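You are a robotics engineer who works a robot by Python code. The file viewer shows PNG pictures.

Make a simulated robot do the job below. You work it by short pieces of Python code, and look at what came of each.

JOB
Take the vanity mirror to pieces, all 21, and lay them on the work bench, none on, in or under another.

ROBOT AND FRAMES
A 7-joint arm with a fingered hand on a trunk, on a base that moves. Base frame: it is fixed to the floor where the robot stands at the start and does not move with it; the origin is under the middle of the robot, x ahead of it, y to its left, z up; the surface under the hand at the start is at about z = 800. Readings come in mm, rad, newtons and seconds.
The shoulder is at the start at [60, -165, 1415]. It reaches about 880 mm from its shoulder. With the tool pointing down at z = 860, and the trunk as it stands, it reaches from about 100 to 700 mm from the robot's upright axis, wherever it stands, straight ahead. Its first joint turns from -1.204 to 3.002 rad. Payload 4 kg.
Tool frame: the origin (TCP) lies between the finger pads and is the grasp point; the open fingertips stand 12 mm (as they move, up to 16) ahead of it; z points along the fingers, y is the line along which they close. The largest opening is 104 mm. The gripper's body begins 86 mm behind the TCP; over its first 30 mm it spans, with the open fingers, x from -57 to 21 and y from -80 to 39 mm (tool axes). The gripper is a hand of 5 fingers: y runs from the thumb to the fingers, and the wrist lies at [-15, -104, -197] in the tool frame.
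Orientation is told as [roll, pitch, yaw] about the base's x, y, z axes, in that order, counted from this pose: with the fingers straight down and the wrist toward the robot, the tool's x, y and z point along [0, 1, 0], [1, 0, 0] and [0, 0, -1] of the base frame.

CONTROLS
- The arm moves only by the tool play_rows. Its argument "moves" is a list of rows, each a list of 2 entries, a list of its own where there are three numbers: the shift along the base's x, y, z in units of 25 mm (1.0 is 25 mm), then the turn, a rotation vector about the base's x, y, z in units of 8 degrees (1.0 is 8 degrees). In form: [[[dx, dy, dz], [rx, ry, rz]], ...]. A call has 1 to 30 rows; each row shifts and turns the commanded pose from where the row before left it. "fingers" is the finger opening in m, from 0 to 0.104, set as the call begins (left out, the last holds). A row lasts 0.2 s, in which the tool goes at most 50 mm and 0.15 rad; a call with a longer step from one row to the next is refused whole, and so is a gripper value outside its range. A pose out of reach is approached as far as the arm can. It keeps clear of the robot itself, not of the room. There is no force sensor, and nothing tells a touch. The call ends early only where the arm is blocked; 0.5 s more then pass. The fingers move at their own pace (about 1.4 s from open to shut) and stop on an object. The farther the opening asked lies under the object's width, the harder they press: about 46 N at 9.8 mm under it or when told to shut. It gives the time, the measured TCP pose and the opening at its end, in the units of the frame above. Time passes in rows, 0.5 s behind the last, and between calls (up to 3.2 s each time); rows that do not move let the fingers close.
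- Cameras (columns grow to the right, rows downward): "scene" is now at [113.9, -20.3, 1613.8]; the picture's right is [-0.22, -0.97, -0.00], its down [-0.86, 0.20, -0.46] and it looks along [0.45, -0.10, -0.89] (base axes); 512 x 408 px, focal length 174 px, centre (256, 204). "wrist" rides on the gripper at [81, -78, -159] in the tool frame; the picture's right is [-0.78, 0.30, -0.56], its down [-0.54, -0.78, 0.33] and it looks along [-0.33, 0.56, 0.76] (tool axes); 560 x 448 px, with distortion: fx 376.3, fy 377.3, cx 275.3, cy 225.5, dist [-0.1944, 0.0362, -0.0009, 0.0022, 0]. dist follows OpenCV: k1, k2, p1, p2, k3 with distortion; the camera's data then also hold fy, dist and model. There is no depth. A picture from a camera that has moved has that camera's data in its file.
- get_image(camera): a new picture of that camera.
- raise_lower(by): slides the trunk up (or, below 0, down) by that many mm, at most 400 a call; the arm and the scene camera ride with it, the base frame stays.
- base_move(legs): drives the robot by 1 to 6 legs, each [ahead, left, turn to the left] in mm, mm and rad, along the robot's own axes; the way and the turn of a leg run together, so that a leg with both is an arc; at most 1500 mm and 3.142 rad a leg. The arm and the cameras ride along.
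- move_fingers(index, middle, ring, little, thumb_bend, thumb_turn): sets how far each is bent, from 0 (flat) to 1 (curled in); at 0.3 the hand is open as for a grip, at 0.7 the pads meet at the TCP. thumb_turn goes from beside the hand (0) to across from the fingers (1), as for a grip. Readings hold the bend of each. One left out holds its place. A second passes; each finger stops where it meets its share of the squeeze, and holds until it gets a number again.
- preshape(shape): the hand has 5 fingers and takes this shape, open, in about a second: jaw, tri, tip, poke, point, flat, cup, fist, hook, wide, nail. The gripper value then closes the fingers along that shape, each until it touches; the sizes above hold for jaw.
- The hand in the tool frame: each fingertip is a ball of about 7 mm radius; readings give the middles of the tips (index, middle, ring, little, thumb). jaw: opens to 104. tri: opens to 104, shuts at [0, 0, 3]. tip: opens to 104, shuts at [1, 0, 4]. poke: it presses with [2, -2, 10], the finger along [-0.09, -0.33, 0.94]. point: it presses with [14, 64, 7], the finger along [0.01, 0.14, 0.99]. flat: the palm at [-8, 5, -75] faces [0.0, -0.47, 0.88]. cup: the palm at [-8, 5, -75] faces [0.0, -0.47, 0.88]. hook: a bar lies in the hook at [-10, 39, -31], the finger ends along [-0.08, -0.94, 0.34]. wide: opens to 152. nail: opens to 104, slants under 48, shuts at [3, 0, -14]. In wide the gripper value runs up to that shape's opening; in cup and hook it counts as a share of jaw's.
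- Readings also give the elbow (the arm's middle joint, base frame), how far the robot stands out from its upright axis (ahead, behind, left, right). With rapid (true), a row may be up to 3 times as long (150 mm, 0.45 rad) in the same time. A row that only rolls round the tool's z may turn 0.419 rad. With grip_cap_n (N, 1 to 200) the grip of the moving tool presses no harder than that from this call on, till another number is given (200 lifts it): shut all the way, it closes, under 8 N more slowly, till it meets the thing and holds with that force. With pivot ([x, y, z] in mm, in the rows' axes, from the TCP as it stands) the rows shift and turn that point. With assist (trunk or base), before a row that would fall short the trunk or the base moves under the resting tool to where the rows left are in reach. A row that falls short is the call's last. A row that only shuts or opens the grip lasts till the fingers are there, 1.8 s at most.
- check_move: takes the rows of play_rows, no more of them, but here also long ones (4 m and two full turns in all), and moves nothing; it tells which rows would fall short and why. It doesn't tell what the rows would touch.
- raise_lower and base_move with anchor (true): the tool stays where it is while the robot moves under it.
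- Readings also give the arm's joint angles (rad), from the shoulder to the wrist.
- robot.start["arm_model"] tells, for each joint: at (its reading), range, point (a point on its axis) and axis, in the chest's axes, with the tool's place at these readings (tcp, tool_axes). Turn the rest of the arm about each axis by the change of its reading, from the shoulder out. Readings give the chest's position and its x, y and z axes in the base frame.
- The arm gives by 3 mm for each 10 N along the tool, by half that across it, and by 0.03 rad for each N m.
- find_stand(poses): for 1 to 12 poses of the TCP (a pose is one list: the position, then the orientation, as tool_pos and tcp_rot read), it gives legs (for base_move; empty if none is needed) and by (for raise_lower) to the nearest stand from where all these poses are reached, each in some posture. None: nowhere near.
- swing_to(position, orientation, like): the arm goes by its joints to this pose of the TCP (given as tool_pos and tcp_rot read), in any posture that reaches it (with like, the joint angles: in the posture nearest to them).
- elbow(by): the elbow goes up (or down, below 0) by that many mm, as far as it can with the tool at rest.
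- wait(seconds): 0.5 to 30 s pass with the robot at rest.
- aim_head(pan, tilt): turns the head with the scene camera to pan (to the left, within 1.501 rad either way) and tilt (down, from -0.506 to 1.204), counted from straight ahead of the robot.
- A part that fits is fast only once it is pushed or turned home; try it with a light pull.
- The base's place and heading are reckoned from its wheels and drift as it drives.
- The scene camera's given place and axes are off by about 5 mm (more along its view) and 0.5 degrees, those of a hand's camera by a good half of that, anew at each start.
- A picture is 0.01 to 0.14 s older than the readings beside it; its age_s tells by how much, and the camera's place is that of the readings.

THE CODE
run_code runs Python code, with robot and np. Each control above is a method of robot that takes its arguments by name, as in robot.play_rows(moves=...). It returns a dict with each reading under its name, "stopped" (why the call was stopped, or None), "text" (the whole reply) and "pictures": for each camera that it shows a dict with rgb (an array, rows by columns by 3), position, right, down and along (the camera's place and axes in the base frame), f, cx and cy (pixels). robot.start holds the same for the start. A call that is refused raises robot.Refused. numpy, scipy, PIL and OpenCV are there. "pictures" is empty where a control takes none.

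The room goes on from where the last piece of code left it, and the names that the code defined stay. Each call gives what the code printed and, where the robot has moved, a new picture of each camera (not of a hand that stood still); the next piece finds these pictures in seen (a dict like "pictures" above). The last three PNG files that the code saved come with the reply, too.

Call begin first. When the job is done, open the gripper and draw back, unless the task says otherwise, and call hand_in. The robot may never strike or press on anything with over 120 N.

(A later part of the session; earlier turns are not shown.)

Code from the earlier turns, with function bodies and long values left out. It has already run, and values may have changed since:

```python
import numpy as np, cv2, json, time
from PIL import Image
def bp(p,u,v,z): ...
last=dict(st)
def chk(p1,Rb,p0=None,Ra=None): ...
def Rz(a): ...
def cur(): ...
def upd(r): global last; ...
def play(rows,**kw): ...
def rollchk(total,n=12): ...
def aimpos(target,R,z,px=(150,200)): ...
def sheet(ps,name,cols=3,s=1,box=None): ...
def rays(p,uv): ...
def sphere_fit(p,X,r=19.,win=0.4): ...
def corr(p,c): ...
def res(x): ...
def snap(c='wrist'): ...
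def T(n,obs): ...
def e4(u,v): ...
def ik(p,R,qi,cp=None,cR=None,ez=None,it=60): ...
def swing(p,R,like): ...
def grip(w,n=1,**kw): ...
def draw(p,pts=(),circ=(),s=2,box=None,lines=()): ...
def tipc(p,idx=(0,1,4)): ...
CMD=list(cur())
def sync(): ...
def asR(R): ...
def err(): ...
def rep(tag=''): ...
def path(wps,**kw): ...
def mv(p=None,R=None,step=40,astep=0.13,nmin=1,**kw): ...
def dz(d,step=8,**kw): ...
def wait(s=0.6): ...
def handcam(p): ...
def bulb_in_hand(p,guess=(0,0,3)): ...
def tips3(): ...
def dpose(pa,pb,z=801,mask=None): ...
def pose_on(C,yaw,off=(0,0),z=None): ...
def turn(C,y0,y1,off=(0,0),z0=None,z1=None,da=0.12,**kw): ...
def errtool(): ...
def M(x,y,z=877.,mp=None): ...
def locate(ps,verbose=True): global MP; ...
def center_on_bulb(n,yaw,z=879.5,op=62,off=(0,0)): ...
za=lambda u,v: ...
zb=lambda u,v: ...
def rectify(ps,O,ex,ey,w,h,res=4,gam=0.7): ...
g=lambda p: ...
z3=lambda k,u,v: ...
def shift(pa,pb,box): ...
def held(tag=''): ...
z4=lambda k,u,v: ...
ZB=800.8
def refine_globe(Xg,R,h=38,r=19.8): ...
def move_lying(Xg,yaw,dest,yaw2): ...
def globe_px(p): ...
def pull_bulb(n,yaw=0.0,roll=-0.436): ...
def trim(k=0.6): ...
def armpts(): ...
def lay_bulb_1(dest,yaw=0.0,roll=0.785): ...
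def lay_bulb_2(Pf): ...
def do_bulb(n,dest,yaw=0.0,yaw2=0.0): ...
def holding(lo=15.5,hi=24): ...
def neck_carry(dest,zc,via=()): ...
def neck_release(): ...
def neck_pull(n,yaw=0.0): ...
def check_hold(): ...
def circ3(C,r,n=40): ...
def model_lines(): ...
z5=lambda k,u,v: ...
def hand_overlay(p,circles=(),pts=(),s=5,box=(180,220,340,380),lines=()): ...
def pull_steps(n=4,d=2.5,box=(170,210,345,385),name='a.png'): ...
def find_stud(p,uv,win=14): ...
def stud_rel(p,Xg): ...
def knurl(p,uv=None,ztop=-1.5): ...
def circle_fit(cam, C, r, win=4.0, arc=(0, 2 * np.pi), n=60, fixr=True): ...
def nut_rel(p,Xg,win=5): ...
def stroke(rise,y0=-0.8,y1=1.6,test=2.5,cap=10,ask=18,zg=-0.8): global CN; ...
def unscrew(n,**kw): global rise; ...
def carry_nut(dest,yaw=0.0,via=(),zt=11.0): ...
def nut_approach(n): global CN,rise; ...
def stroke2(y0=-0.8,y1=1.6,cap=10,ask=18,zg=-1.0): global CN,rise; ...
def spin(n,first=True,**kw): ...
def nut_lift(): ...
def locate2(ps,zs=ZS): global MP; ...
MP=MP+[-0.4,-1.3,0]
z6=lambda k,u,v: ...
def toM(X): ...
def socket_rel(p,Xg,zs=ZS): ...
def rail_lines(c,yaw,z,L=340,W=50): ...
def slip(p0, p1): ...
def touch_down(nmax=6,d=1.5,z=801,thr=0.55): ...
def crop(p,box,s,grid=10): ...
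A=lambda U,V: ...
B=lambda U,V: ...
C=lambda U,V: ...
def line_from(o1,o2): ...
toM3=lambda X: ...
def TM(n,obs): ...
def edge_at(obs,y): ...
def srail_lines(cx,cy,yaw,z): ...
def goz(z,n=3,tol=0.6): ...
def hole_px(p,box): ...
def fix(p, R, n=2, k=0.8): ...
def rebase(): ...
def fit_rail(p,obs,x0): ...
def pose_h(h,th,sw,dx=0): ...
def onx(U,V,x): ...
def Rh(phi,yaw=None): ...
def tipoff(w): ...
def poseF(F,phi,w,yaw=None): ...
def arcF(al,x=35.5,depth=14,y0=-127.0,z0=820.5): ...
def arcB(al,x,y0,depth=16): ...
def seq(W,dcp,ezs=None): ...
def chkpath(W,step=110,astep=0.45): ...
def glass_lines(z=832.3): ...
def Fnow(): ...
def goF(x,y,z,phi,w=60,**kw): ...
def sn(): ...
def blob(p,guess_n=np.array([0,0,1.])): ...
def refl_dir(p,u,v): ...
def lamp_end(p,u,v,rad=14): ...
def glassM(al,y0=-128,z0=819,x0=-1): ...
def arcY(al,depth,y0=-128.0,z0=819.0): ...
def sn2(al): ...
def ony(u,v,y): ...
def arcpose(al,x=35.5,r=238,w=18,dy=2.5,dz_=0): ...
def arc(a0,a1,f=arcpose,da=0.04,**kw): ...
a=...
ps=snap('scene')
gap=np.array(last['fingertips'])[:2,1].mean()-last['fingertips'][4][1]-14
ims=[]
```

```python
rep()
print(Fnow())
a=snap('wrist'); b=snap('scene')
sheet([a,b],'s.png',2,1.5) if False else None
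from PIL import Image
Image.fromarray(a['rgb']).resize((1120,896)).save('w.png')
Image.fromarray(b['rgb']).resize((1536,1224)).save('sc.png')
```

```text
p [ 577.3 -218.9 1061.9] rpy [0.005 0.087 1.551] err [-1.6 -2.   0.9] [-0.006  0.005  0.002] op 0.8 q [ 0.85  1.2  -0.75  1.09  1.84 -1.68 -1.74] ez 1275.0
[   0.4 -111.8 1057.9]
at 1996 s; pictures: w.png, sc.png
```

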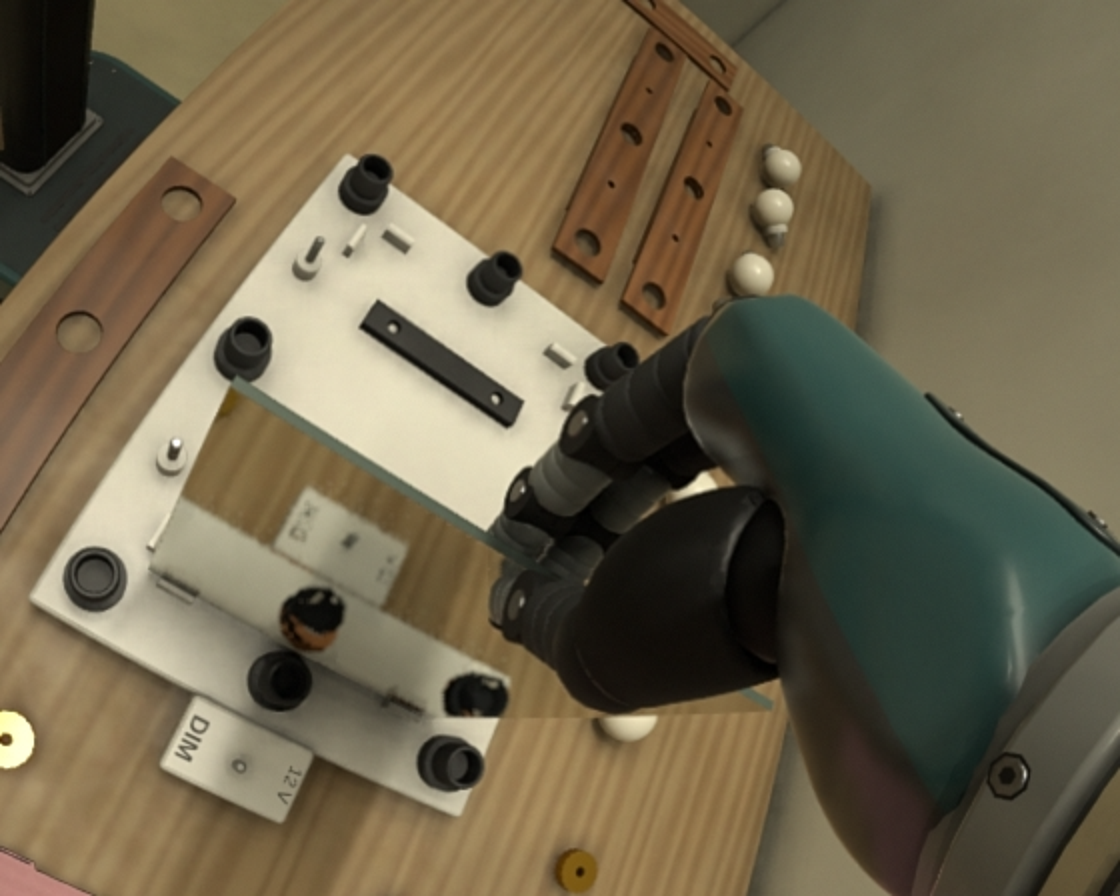

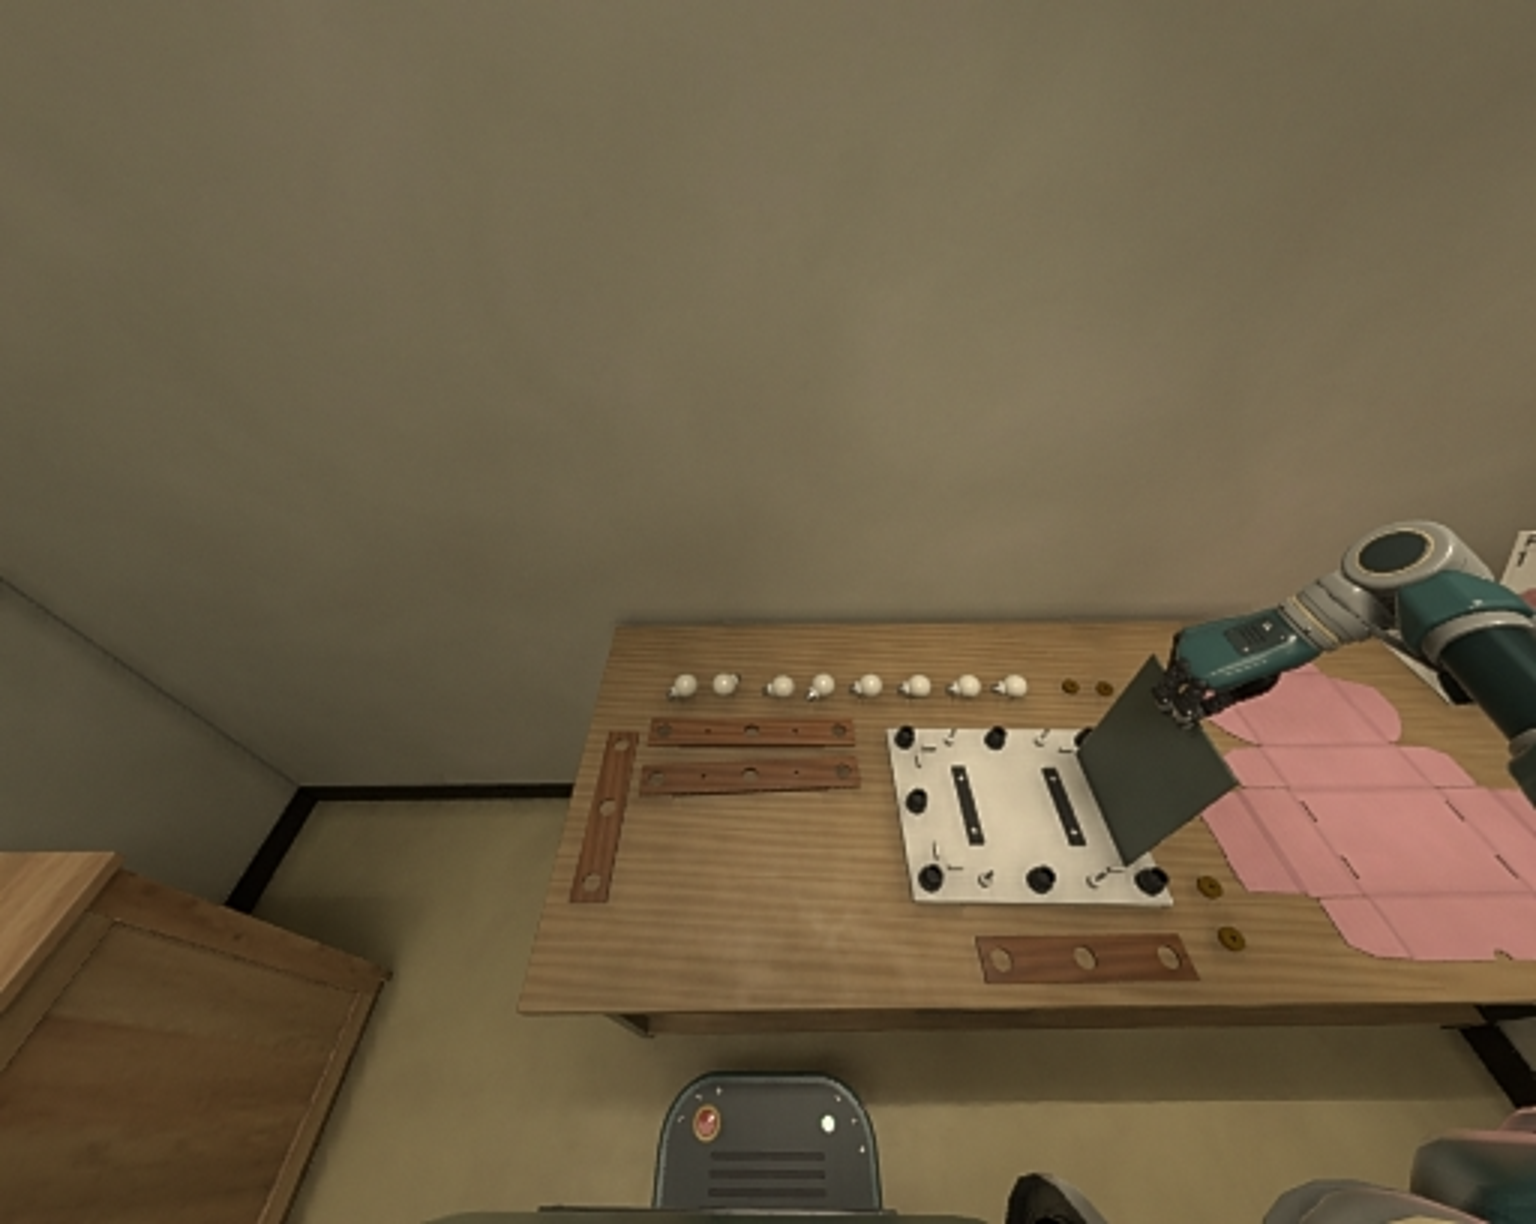

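```python
ims=[]
p,R=cur(); print(toM3(p))
sn()
p0=CMD[0].copy()
mv(p0+np.array([0,-7,0.5]),Rh(0.01),step=2,astep=0.02); sn()
dz(6,1.5); sn()
wait(3); sn()
sheet(ims,'s.png',2,3,(60,150,340,340))
```

```text
[  -1.1 -116.9 1061.9]
[   0.4 -111.8 1057.9] [0.005 0.087 1.551] 0.8 [5.5 3.  5.5 4. ]
[   1.  -118.5 1058.6] [0.008 0.012 1.549] 1.0 [5.3 3.2 5.5 4. ]
[   2.3 -117.5 1064.6] [0.008 0.014 1.549] 1.0 [5.3 3.2 5.5 4. ]
[   2.2 -117.7 1064.4] [0.008 0.014 1.549] 1.0 [5.3 3.2 5.5 4. ]
at 2002 s; pictures: scene, wrist, s.png
```

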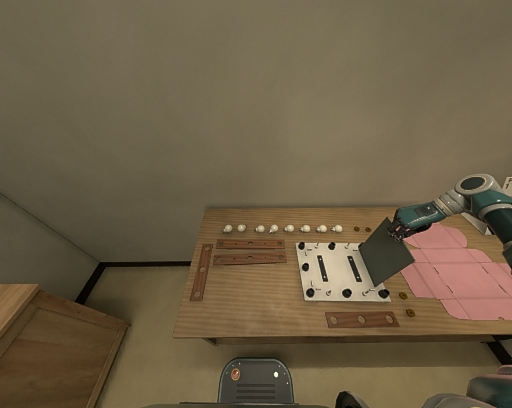

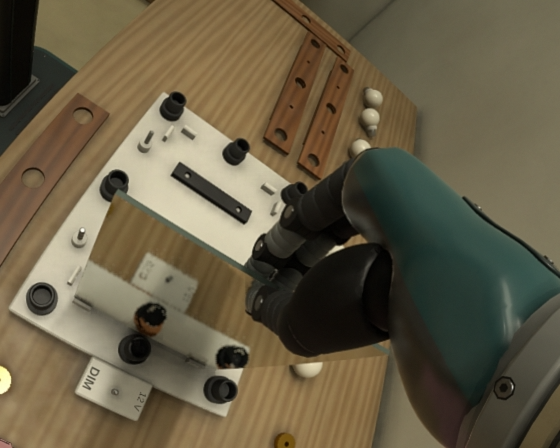

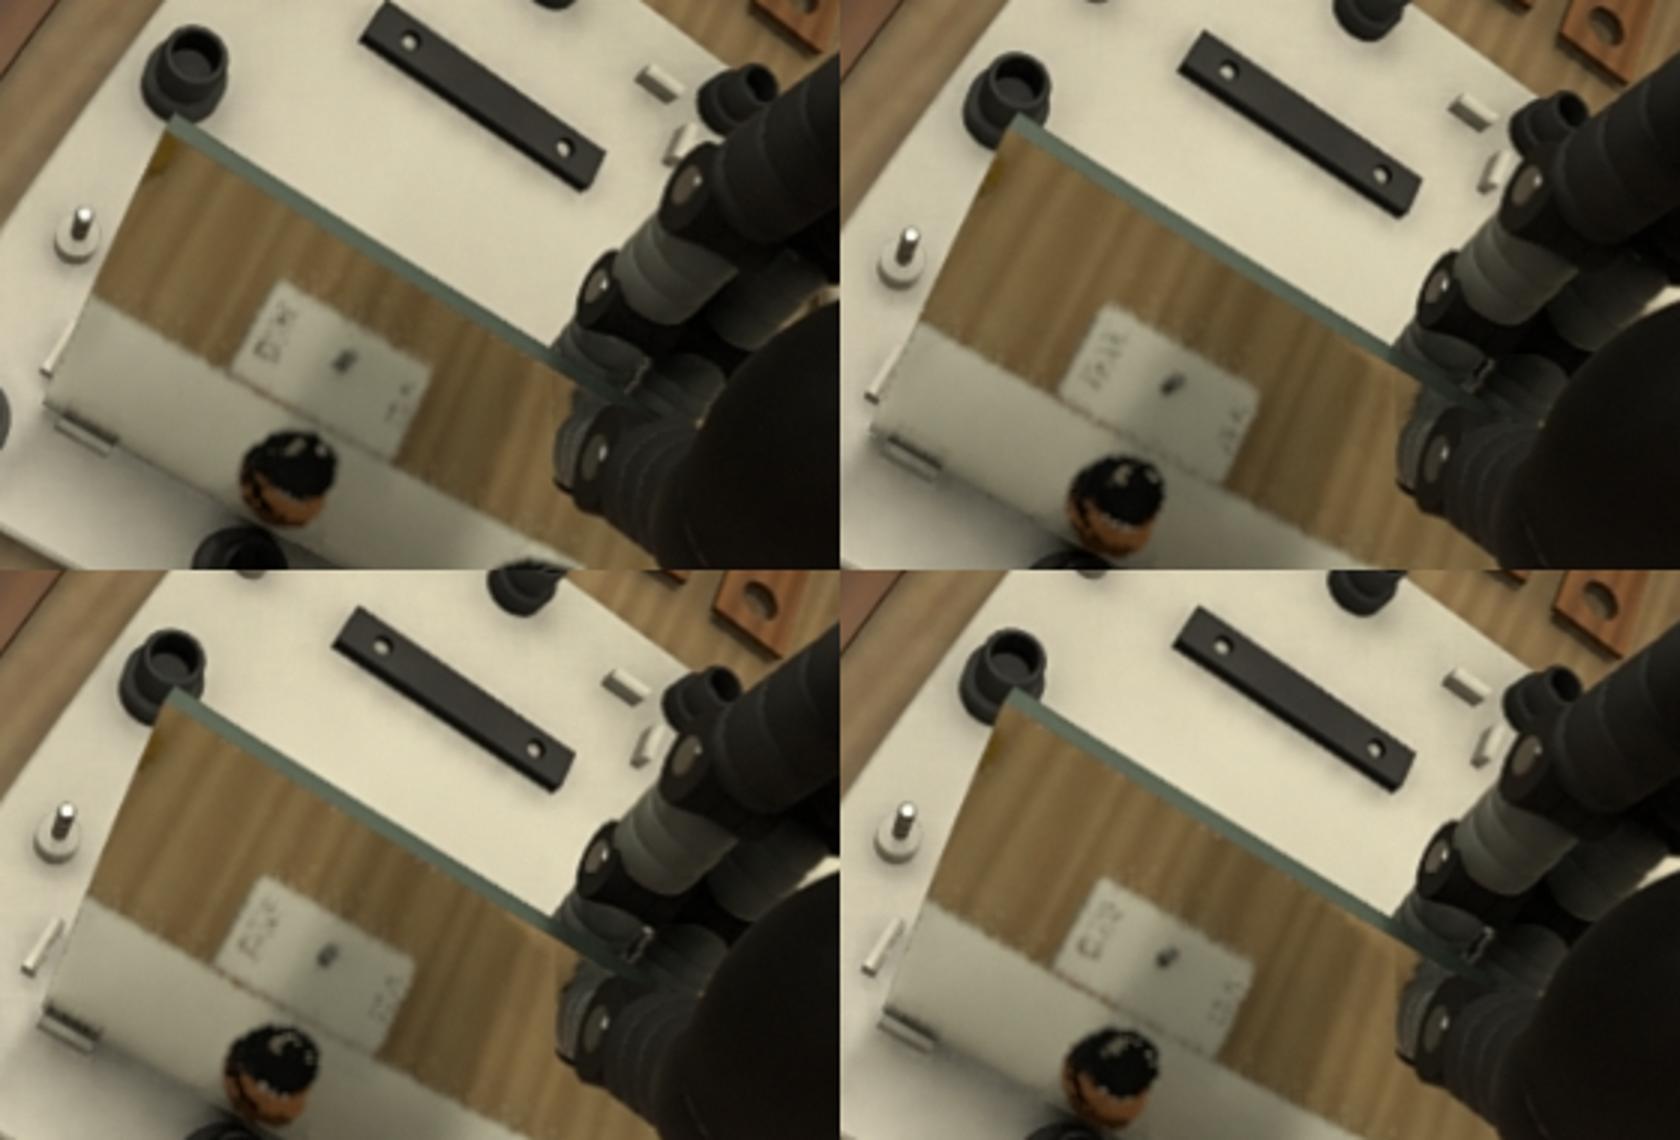

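```python
ims=[]
sn()
dz(48,3); sn()
print(chk(np.array([478,105,CMD[0][2]]),Rh(0.0,0.0))['text'][:600])
sheet(ims,'s.png',2,3,(60,150,340,340))
```

```text
[   2.2 -117.7 1064.4] [0.008 0.014 1.549] 1.0 [5.3 3.2 5.5 4. ]
[  -0.6 -117.8 1114.9] [0.008 0.014 1.549] 0.2 [4.8 3.4 5.6 2.7]
every row is in reach
fingertips at the last pose, as now bent (base frame): [[480.0, -54.0, 1110.0], [497.0, -59.0, 1110.0], [508.0, -74.0, 1179.0], [519.0, -78.0, 1184.0], [485.0, -67.0, 1111.0]]
at 2005 s; pictures: scene, wrist, s.png
```

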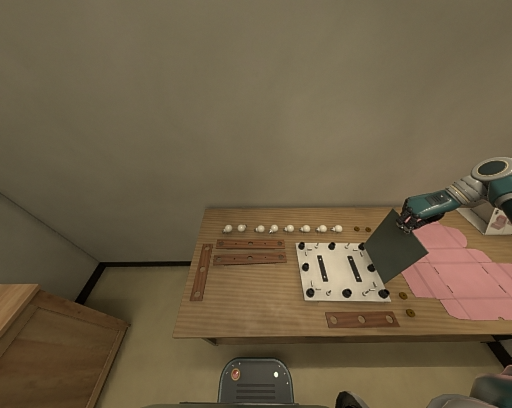

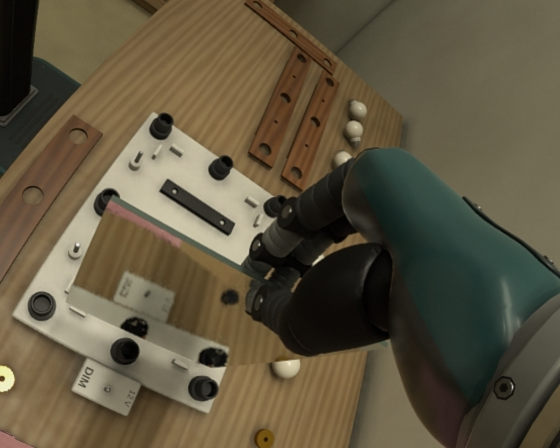

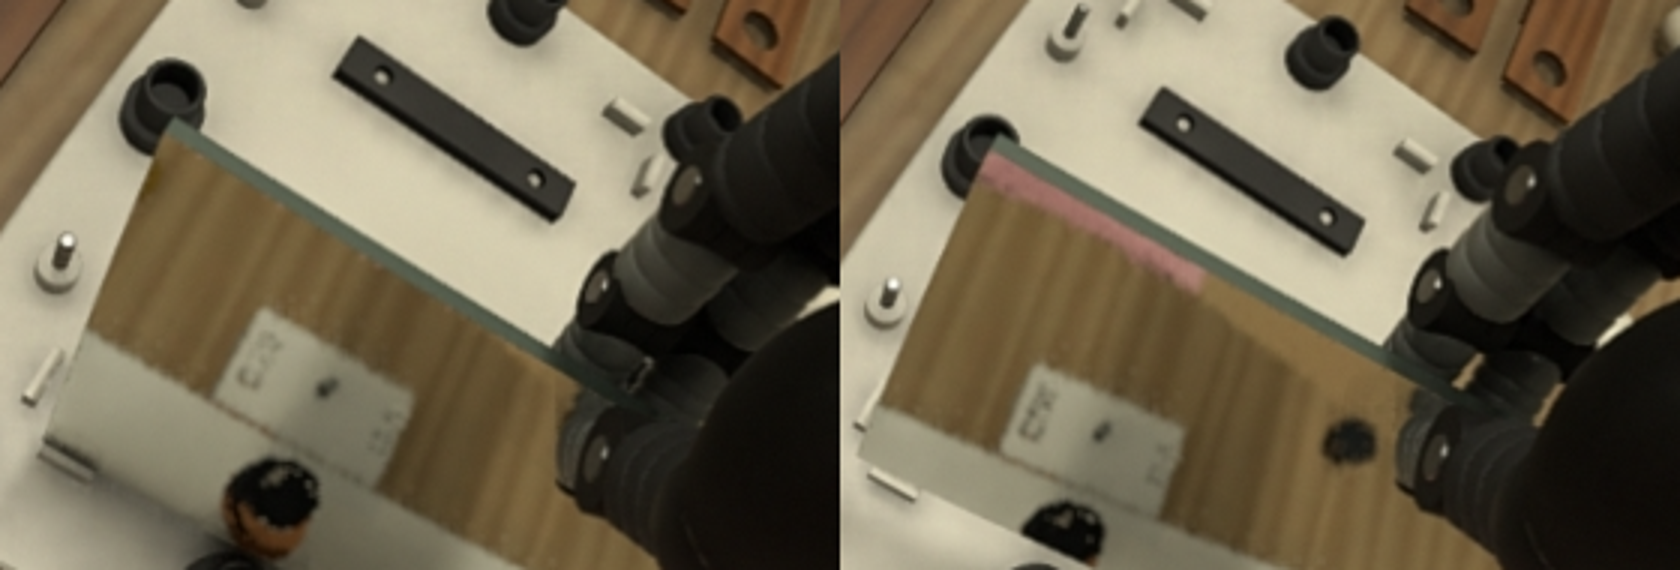

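```python
ims=[]
sn(); print(last['fingertips'])
wait(1); sn(); print(last['fingertips']); print(last['text'])
sheet(ims,'s.png',2,2.5,(60,150,400,400))
```

```text
[  -0.6 -117.8 1114.9] [0.008 0.014 1.549] 0.2 [4.8 3.4 5.6 2.7]
[[7.9, 4.8, 3.4], [-9.4, 5.6, 2.7], [-25.0, -5.6, -65.7], [-36.6, -5.1, -70.4], [-0.5, -5.4, 1.8]]
[   0.  -117.7 1114.5] [0.008 0.014 1.549] 0.3 [4.8 3.4 5.9 2.8]
[[7.9, 4.8, 3.4], [-10.5, 5.9, 2.8], [-25.0, -5.6, -65.7], [-36.6, -5.1, -70.4], [-0.5, -5.4, 1.8]]
time_s: 2006.2
tool_pos: [468.9, -404.5, 1117.7]
tcp_rot: [0.008, 0.014, 1.209]
opening: 0.3
shape: tri
bend: [0.71, 0.7, 1.0, 1.0, 0.7, 1.0]
fingertips: [[7.9, 4.8, 3.4], [-10.5, 5.9, 2.8], [-25.0, -5.6, -65.7], [-36.6, -5.1, -70.4], [-0.5, -5.4, 1.8]]
joint angles: [0.948, 1.196, -0.709, 1.031, 1.866, -1.824, -1.716]
elbow: [199.6, -295.1, 1285.5]
trunk travel left (down, up): [-851.0, 59.0]
robot x, y, heading: [193.8, 215.8, -0.339]
stands out: [533.0, 240.0, 240.0, 645.0]
chest position: [195.1, 205.8, 1355.2]
chest axes: [[0.9407, -0.3392, -0.0024], [0.3392, 0.9407, 0.0047], [0.0006, -0.0052, 1.0]]
head pan, tilt: [-0.002, 0.799]
at 2006 s; pictures: scene, wrist, s.png
```

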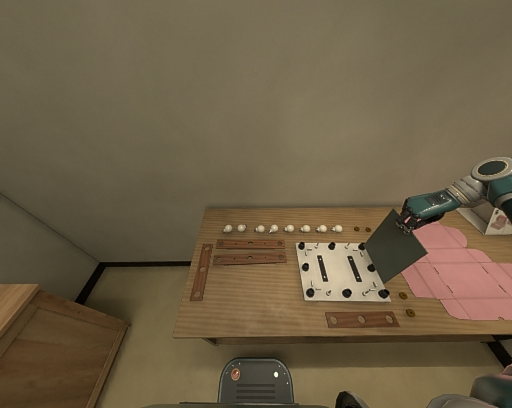

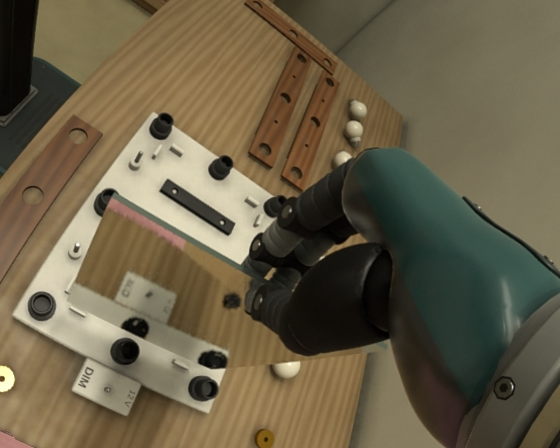

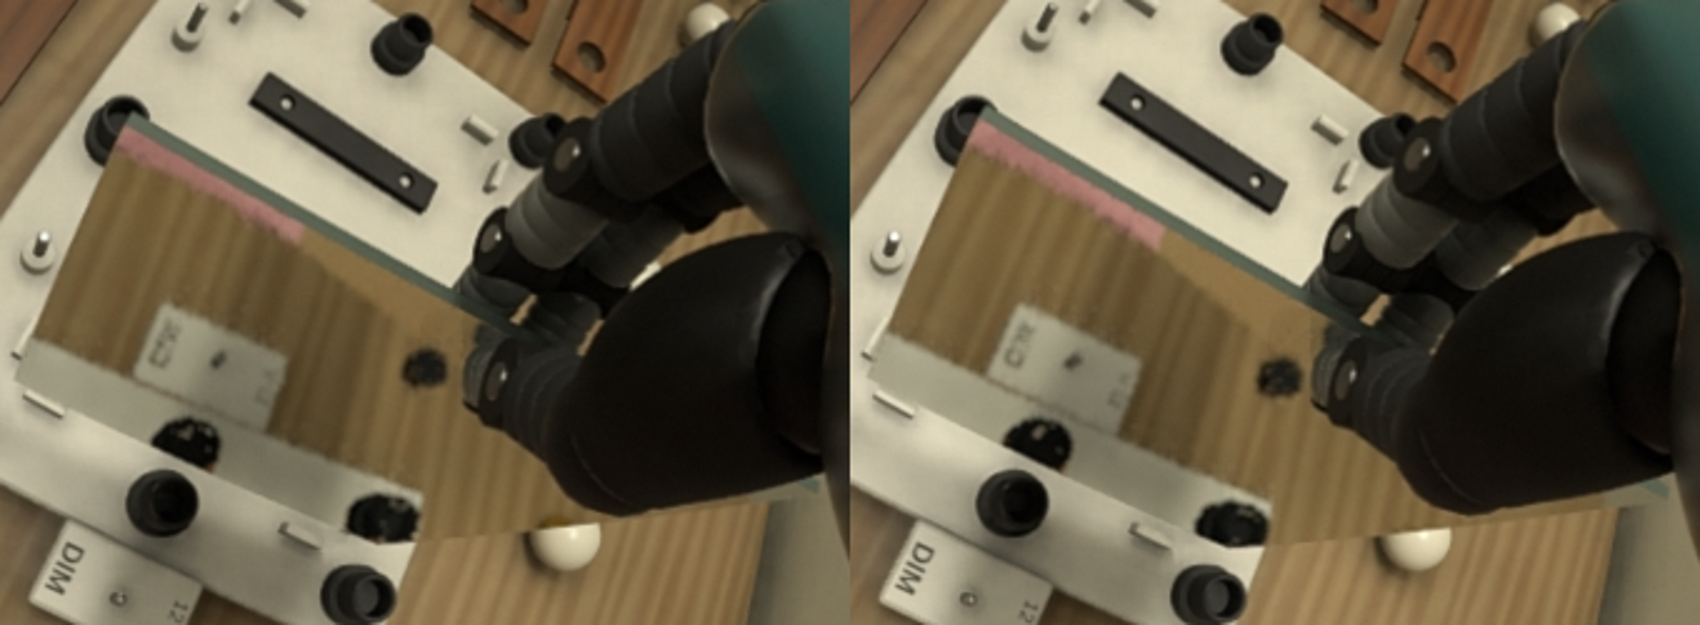

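```python
ims=[]
z0=CMD[0][2]
mv(np.array([520,-50,z0+2]),Rh(0.0,-0.01),step=8); sn(); print(last['fingertips'])
mv(np.array([470,122,z0+2]),Rh(0.0,0.0),step=8); sn(); print(last['fingertips'])
mv(np.array([470,122,1056]),Rh(0.0,0.0),step=5); sn(); print(last['fingertips'])
rep()
sheet(ims,'s.png',2,2.5,(60,150,400,400))
```

```text
[ -63.9   55.1 1115. ] [0.001 0.009 1.559] 0.1 [5.5 2.5 5.3 3.2]
[[8.7, 5.5, 2.5], [-8.2, 5.3, 3.2], [-25.0, -5.6, -65.7], [-36.6, -5.1, -70.4], [0.5, -4.7, 2.8]]
[-117.6  225.9 1114.5] [0.002 0.007 1.567] 0.1 [6.  3.5 5.8 2.6]
[[6.8, 6.0, 3.5], [-9.0, 5.8, 2.6], [-25.0, -5.6, -65.7], [-36.6, -5.1, -70.4], [0.5, -4.7, 2.8]]
[-118.4  227.8 1054. ] [0.002 0.007 1.566] 0.0 [4.8 3.7 5.8 2.6]
[[9.0, 4.8, 3.7], [-9.0, 5.8, 2.6], [-25.0, -5.6, -65.7], [-36.6, -5.1, -70.4], [0.5, -4.7, 2.8]]
 p [ 467.4  123.  1057.2] rpy [0.002 0.007 1.566] err [-2.6  1.   1.2] [-0.007  0.002 -0.005] op 0.0 q [ 0.64  1.2  -0.85  2.21  1.66 -1.13 -0.78] ez 1249.4
at 2020 s; pictures: scene, wrist, s.png
```

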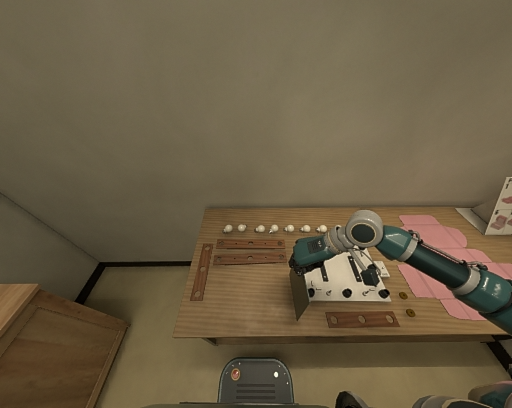

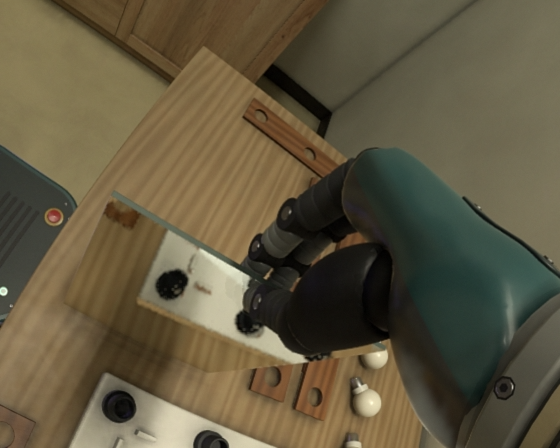

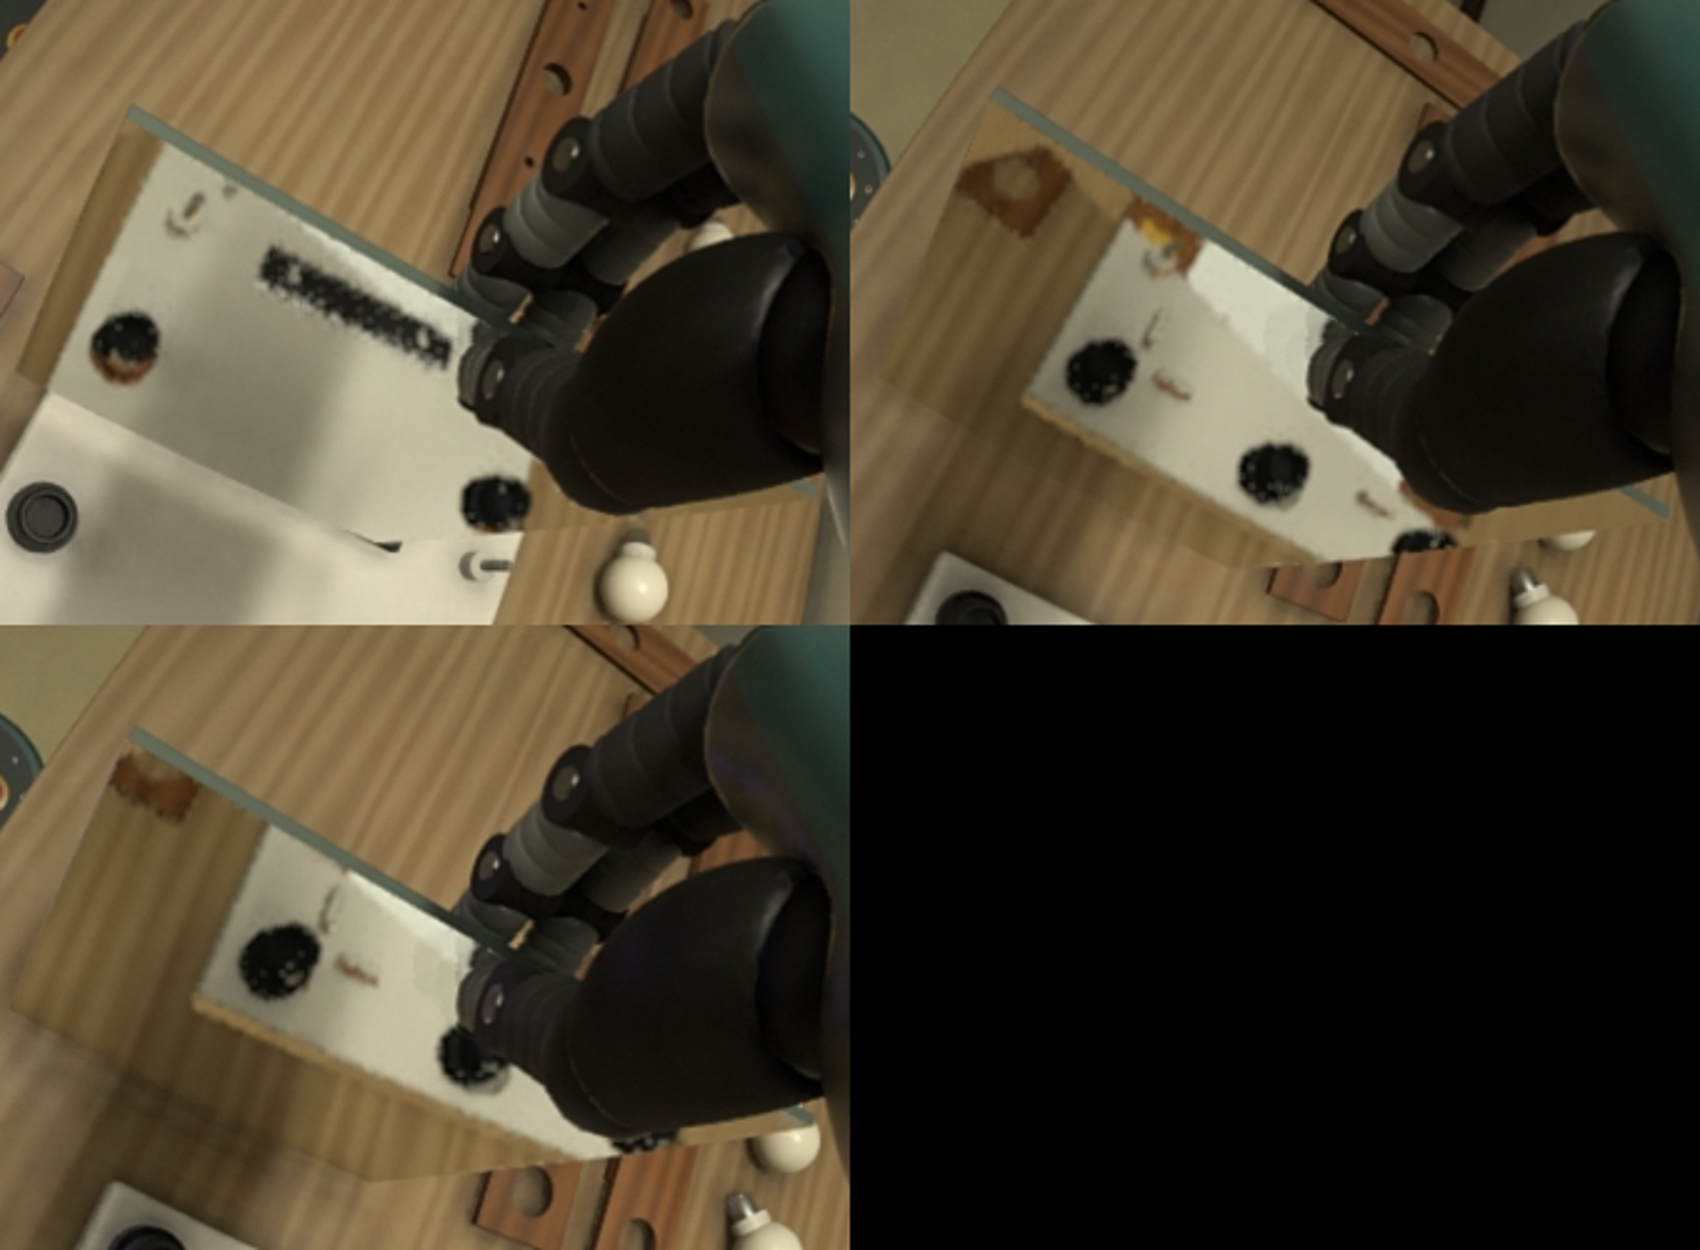

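```python
a=snap()
for uv in [(64,302.8),(208.8,373.2)]:
    print(bp(a,*uv,ZB+13).round(1))
ims=[]
dz(-8,2); sn(); rep()
dz(-3,1); sn(); rep()
dz(-2,1); sn(); rep()
dz(-2,1); sn(); rep()
sheet(ims,'s.png',2,2.5,(50,170,400,400))
```

```text
[384.7 111.  813.8]
[557.9 114.6 813.8]
[-118.9  225.9 1046.4] [0.002 0.007 1.567] 0.0 [4.8 3.7 5.8 2.6]
 p [ 466.9  121.1 1049.6] rpy [0.002 0.007 1.567] err [-3.1 -0.9  1.6] [-0.007  0.002 -0.004] op 0.0 q [ 0.62  1.19 -0.86  2.2   1.65 -1.12 -0.79] ez 1247.8
[-118.9  225.5 1042.5] [0.002 0.007 1.567] 0.0 [4.8 3.7 5.8 2.6]
 p [ 466.9  120.7 1045.7] rpy [0.002 0.007 1.567] err [-3.1 -1.3  0.7] [-0.007  0.002 -0.004] op 0.0 q [ 0.62  1.19 -0.86  2.19  1.64 -1.11 -0.8 ] ez 1247.9
[-118.3  225.6 1042.5] [0.002 0.007 1.566] 0.0 [4.8 3.7 5.8 2.6]
 p [ 467.5  120.8 1045.7] rpy [0.002 0.007 1.566] err [-2.5 -1.2  2.7] [-0.007  0.002 -0.005] op 0.0 q [ 0.61  1.19 -0.86  2.19  1.64 -1.11 -0.8 ] ez 1247.6
[-117.4  227.4 1041.2] [0.    0.005 1.566] 0.0 [4.8 3.7 5.8 2.6]
 p [ 468.4  122.6 1044.4] rpy [0.    0.005 1.566] err [-1.6  0.6  3.4] [-0.005  0.    -0.005] op 0.0 q [ 0.61  1.19 -0.86  2.19  1.64 -1.11 -0.8 ] ez 1247.6
at 2024 s; pictures: scene, wrist, s.png
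```

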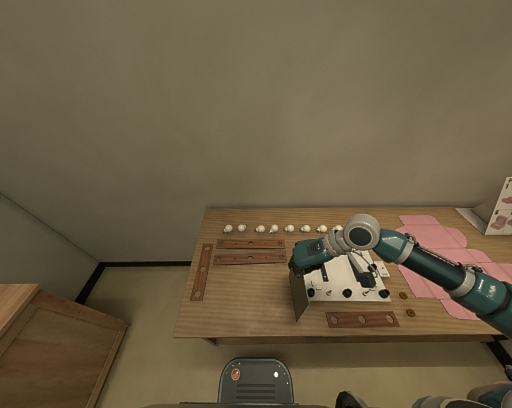

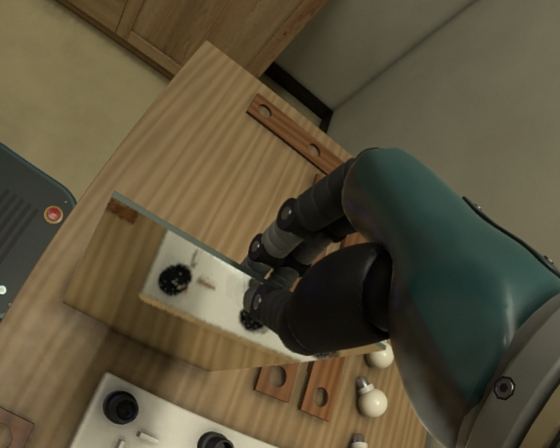

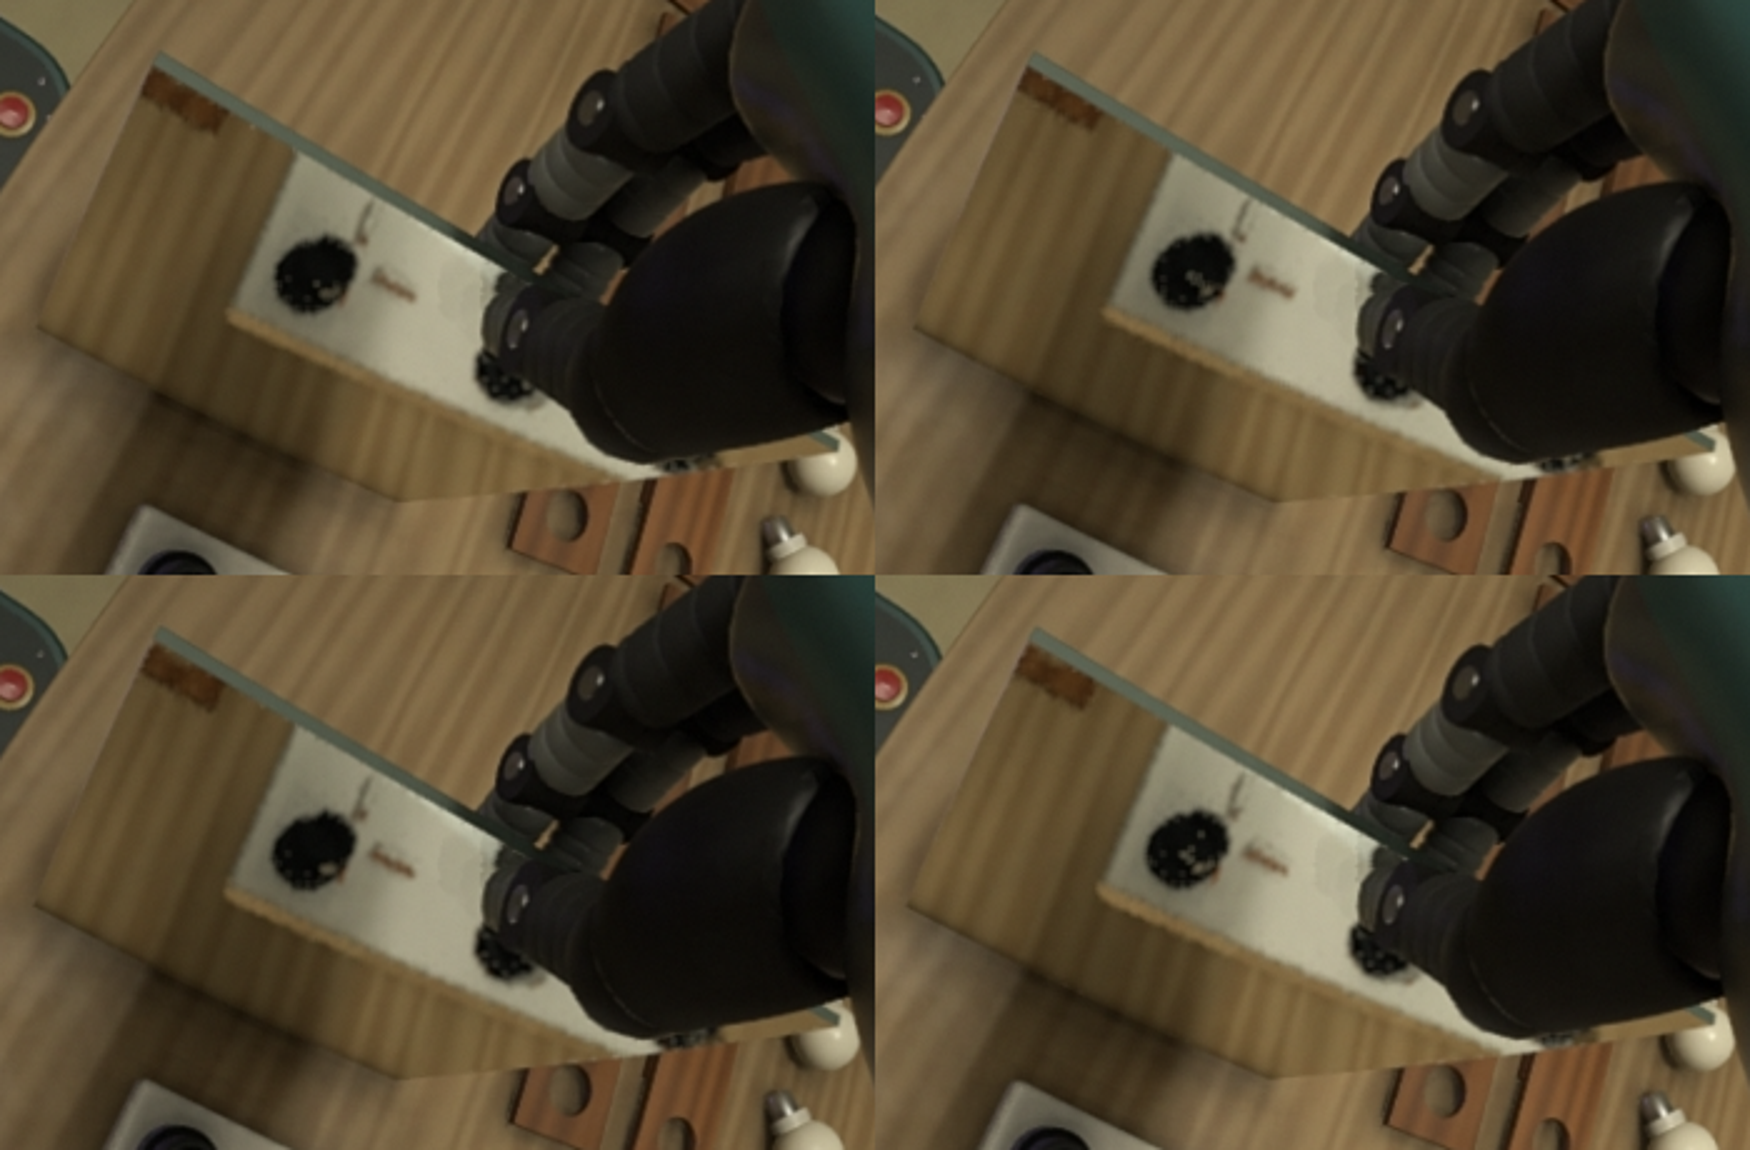

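```python
def arcT(ald,r=242,y0=117,x=470):
    al=np.radians(ald); phi=min(np.pi/2-al,1.2)
    return np.array([x,y0+r*np.cos(al)-2*np.sin(al),ZB+r*np.sin(al)+2*np.cos(al)]),Rh(phi,0.0)
W=[arcT(a) for a in range(86,13,-6)]
print(chkpath(W)['text'][:500] if isinstance(chkpath(W),dict) else chkpath(W))
ims=[]
for a0,a1 in [(87,72),(72,56)]:
    path([(*arcT(a),dict(step=12)) for a in np.arange(a0-1,a1-0.1,-1.5)]+[(*arcT(a1),dict(step=12))]); sn(); rep()
sheet(ims,'s.png',2,1.5)
```

```text
[1, 2, 3, 4, 5, 6, 7, 8, 9, 10, 11, 12, 13]
[1, 2, 3, 4, 5, 6, 7, 8, 9, 10, 11, 12, 13]
every row is in reach
fingertips at the last pose, as now bent (base frame): [[550.0, 174.0, 852.0], [567.0, 170.0, 852.0], [602.0, 221.0, 887.0], [615.0, 221.0, 888.0], [557.0, 169.0, 863.0]]
[-120.4  292.8 1028.5] [0.002 0.319 1.57 ] 0.0 [4.8 3.7 5.8 2.6]
 p [ 466.9  189.2 1033.2] rpy [0.002 0.319 1.57 ] err [-3.1 -0.6  1.6] [-0.005  0.002 -0.001] op 0.0 q [ 0.82  0.8  -1.06  2.22  1.23 -1.49 -0.34] ez 1190.8
[-120.8  351.9  998.1] [-0.001  0.593  1.566] 0.0 [4.8 3.7 5.8 2.6]
 p [ 467.8  249.8 1003.7] rpy [-0.001  0.593  1.566] err [-2.2 -0.9  1.2] [ 0.    -0.001 -0.004] op 0.0 q [ 0.91  0.46 -1.28  2.05  1.03 -1.74 -0.13] ez 1164.3
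at 2029 s; pictures: scene, wrist, s.png
```

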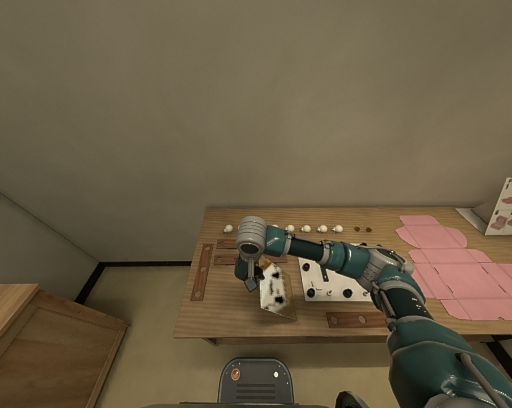

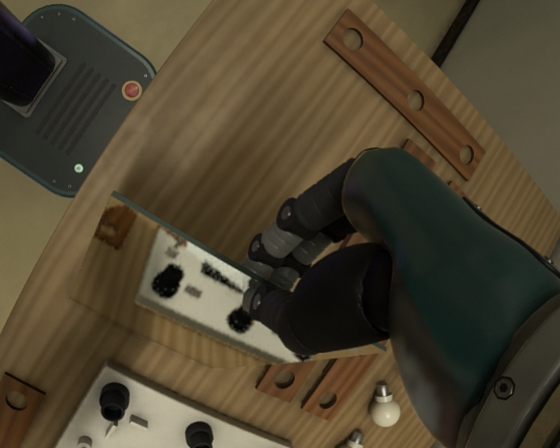

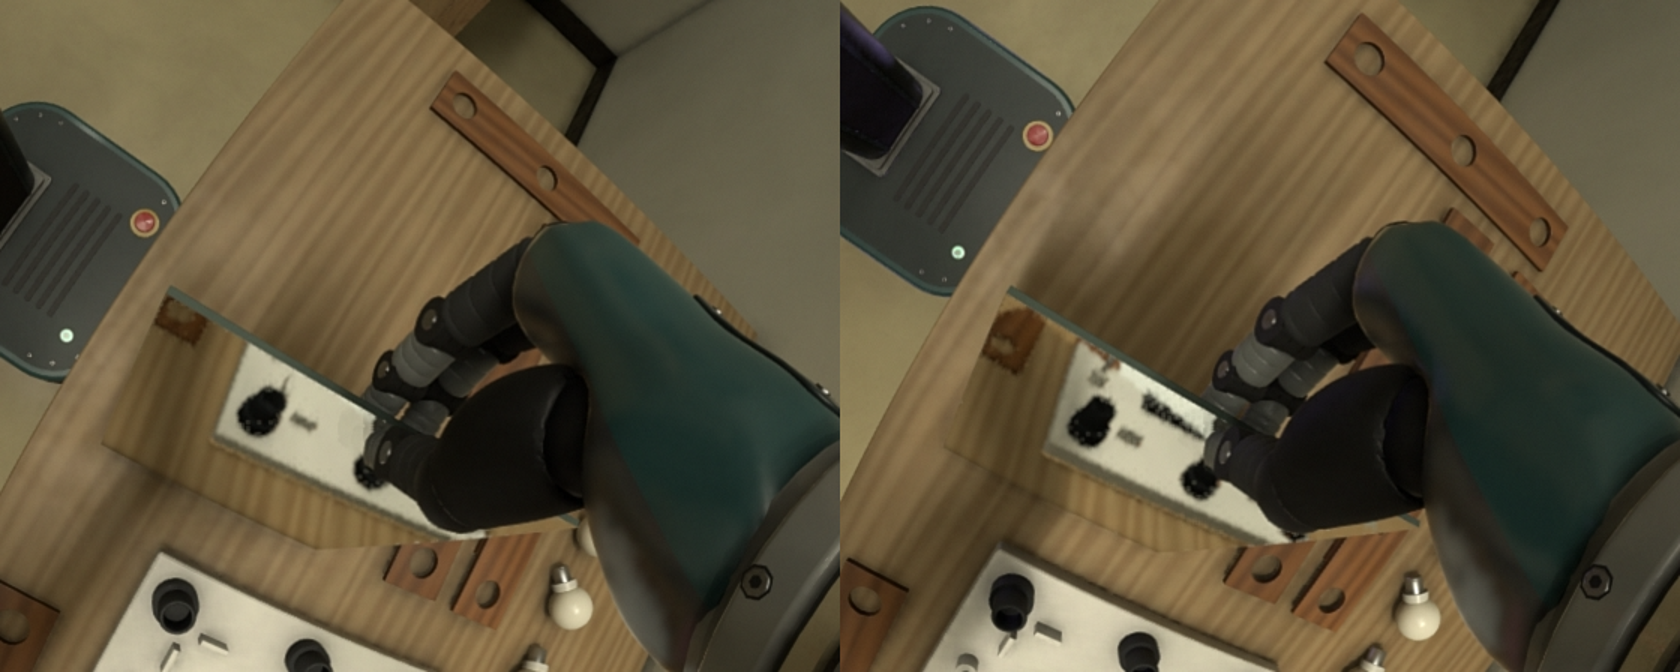

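```python
ims=[]
for a0,a1 in [(56,41),(41,27),(27,16)]:
    r=path([(*arcT(a),dict(step=12)) for a in np.arange(a0-1,a1+0.1,-1.5)]+[(*arcT(a1),dict(step=12))]); sn(); rep()
    if r['bad']: break
sheet(ims,'s.png',2,1.5)
```

```text
[-123.4  398.6  954.6] [0.003 0.855 1.567] 0.0 [4.8 3.7 5.8 2.6]
 p [466.2 298.  960.7] rpy [0.003 0.855 1.567] err [-3.8 -0.3 -0.4] [ 0.     0.002 -0.006] op 0.0 q [ 1.02  0.17 -1.56  1.74  1.02 -1.79 -0.01] ez 1182.7
[-120.9  430.5  906.5] [-0.007  1.1    1.564] 0.0 [4.8 3.7 4.4 3.1]
 p [469.4 331.9 912.1] rpy [-0.007  1.1    1.564] err [-0.6  0.2 -0.3] [-0.    -0.003 -0.001] op 0.0 q [ 0.97 -0.09 -1.69  1.35  0.97 -1.85 -0.05] ez 1164.7
[-122.9  446.9  863.5] [0.005 1.201 1.571] 0.0 [4.8 3.7 6.2 3.2]
 p [468.2 348.7 869.9] rpy [0.005 1.201 1.571] err [-1.8 -0.4  0.5] [-0.001  0.002 -0.004] op 0.0 q [ 0.86 -0.24 -1.71  1.03  0.85 -1.83 -0.16] ez 1141.9
at 2036 s; pictures: scene, wrist, s.png
```

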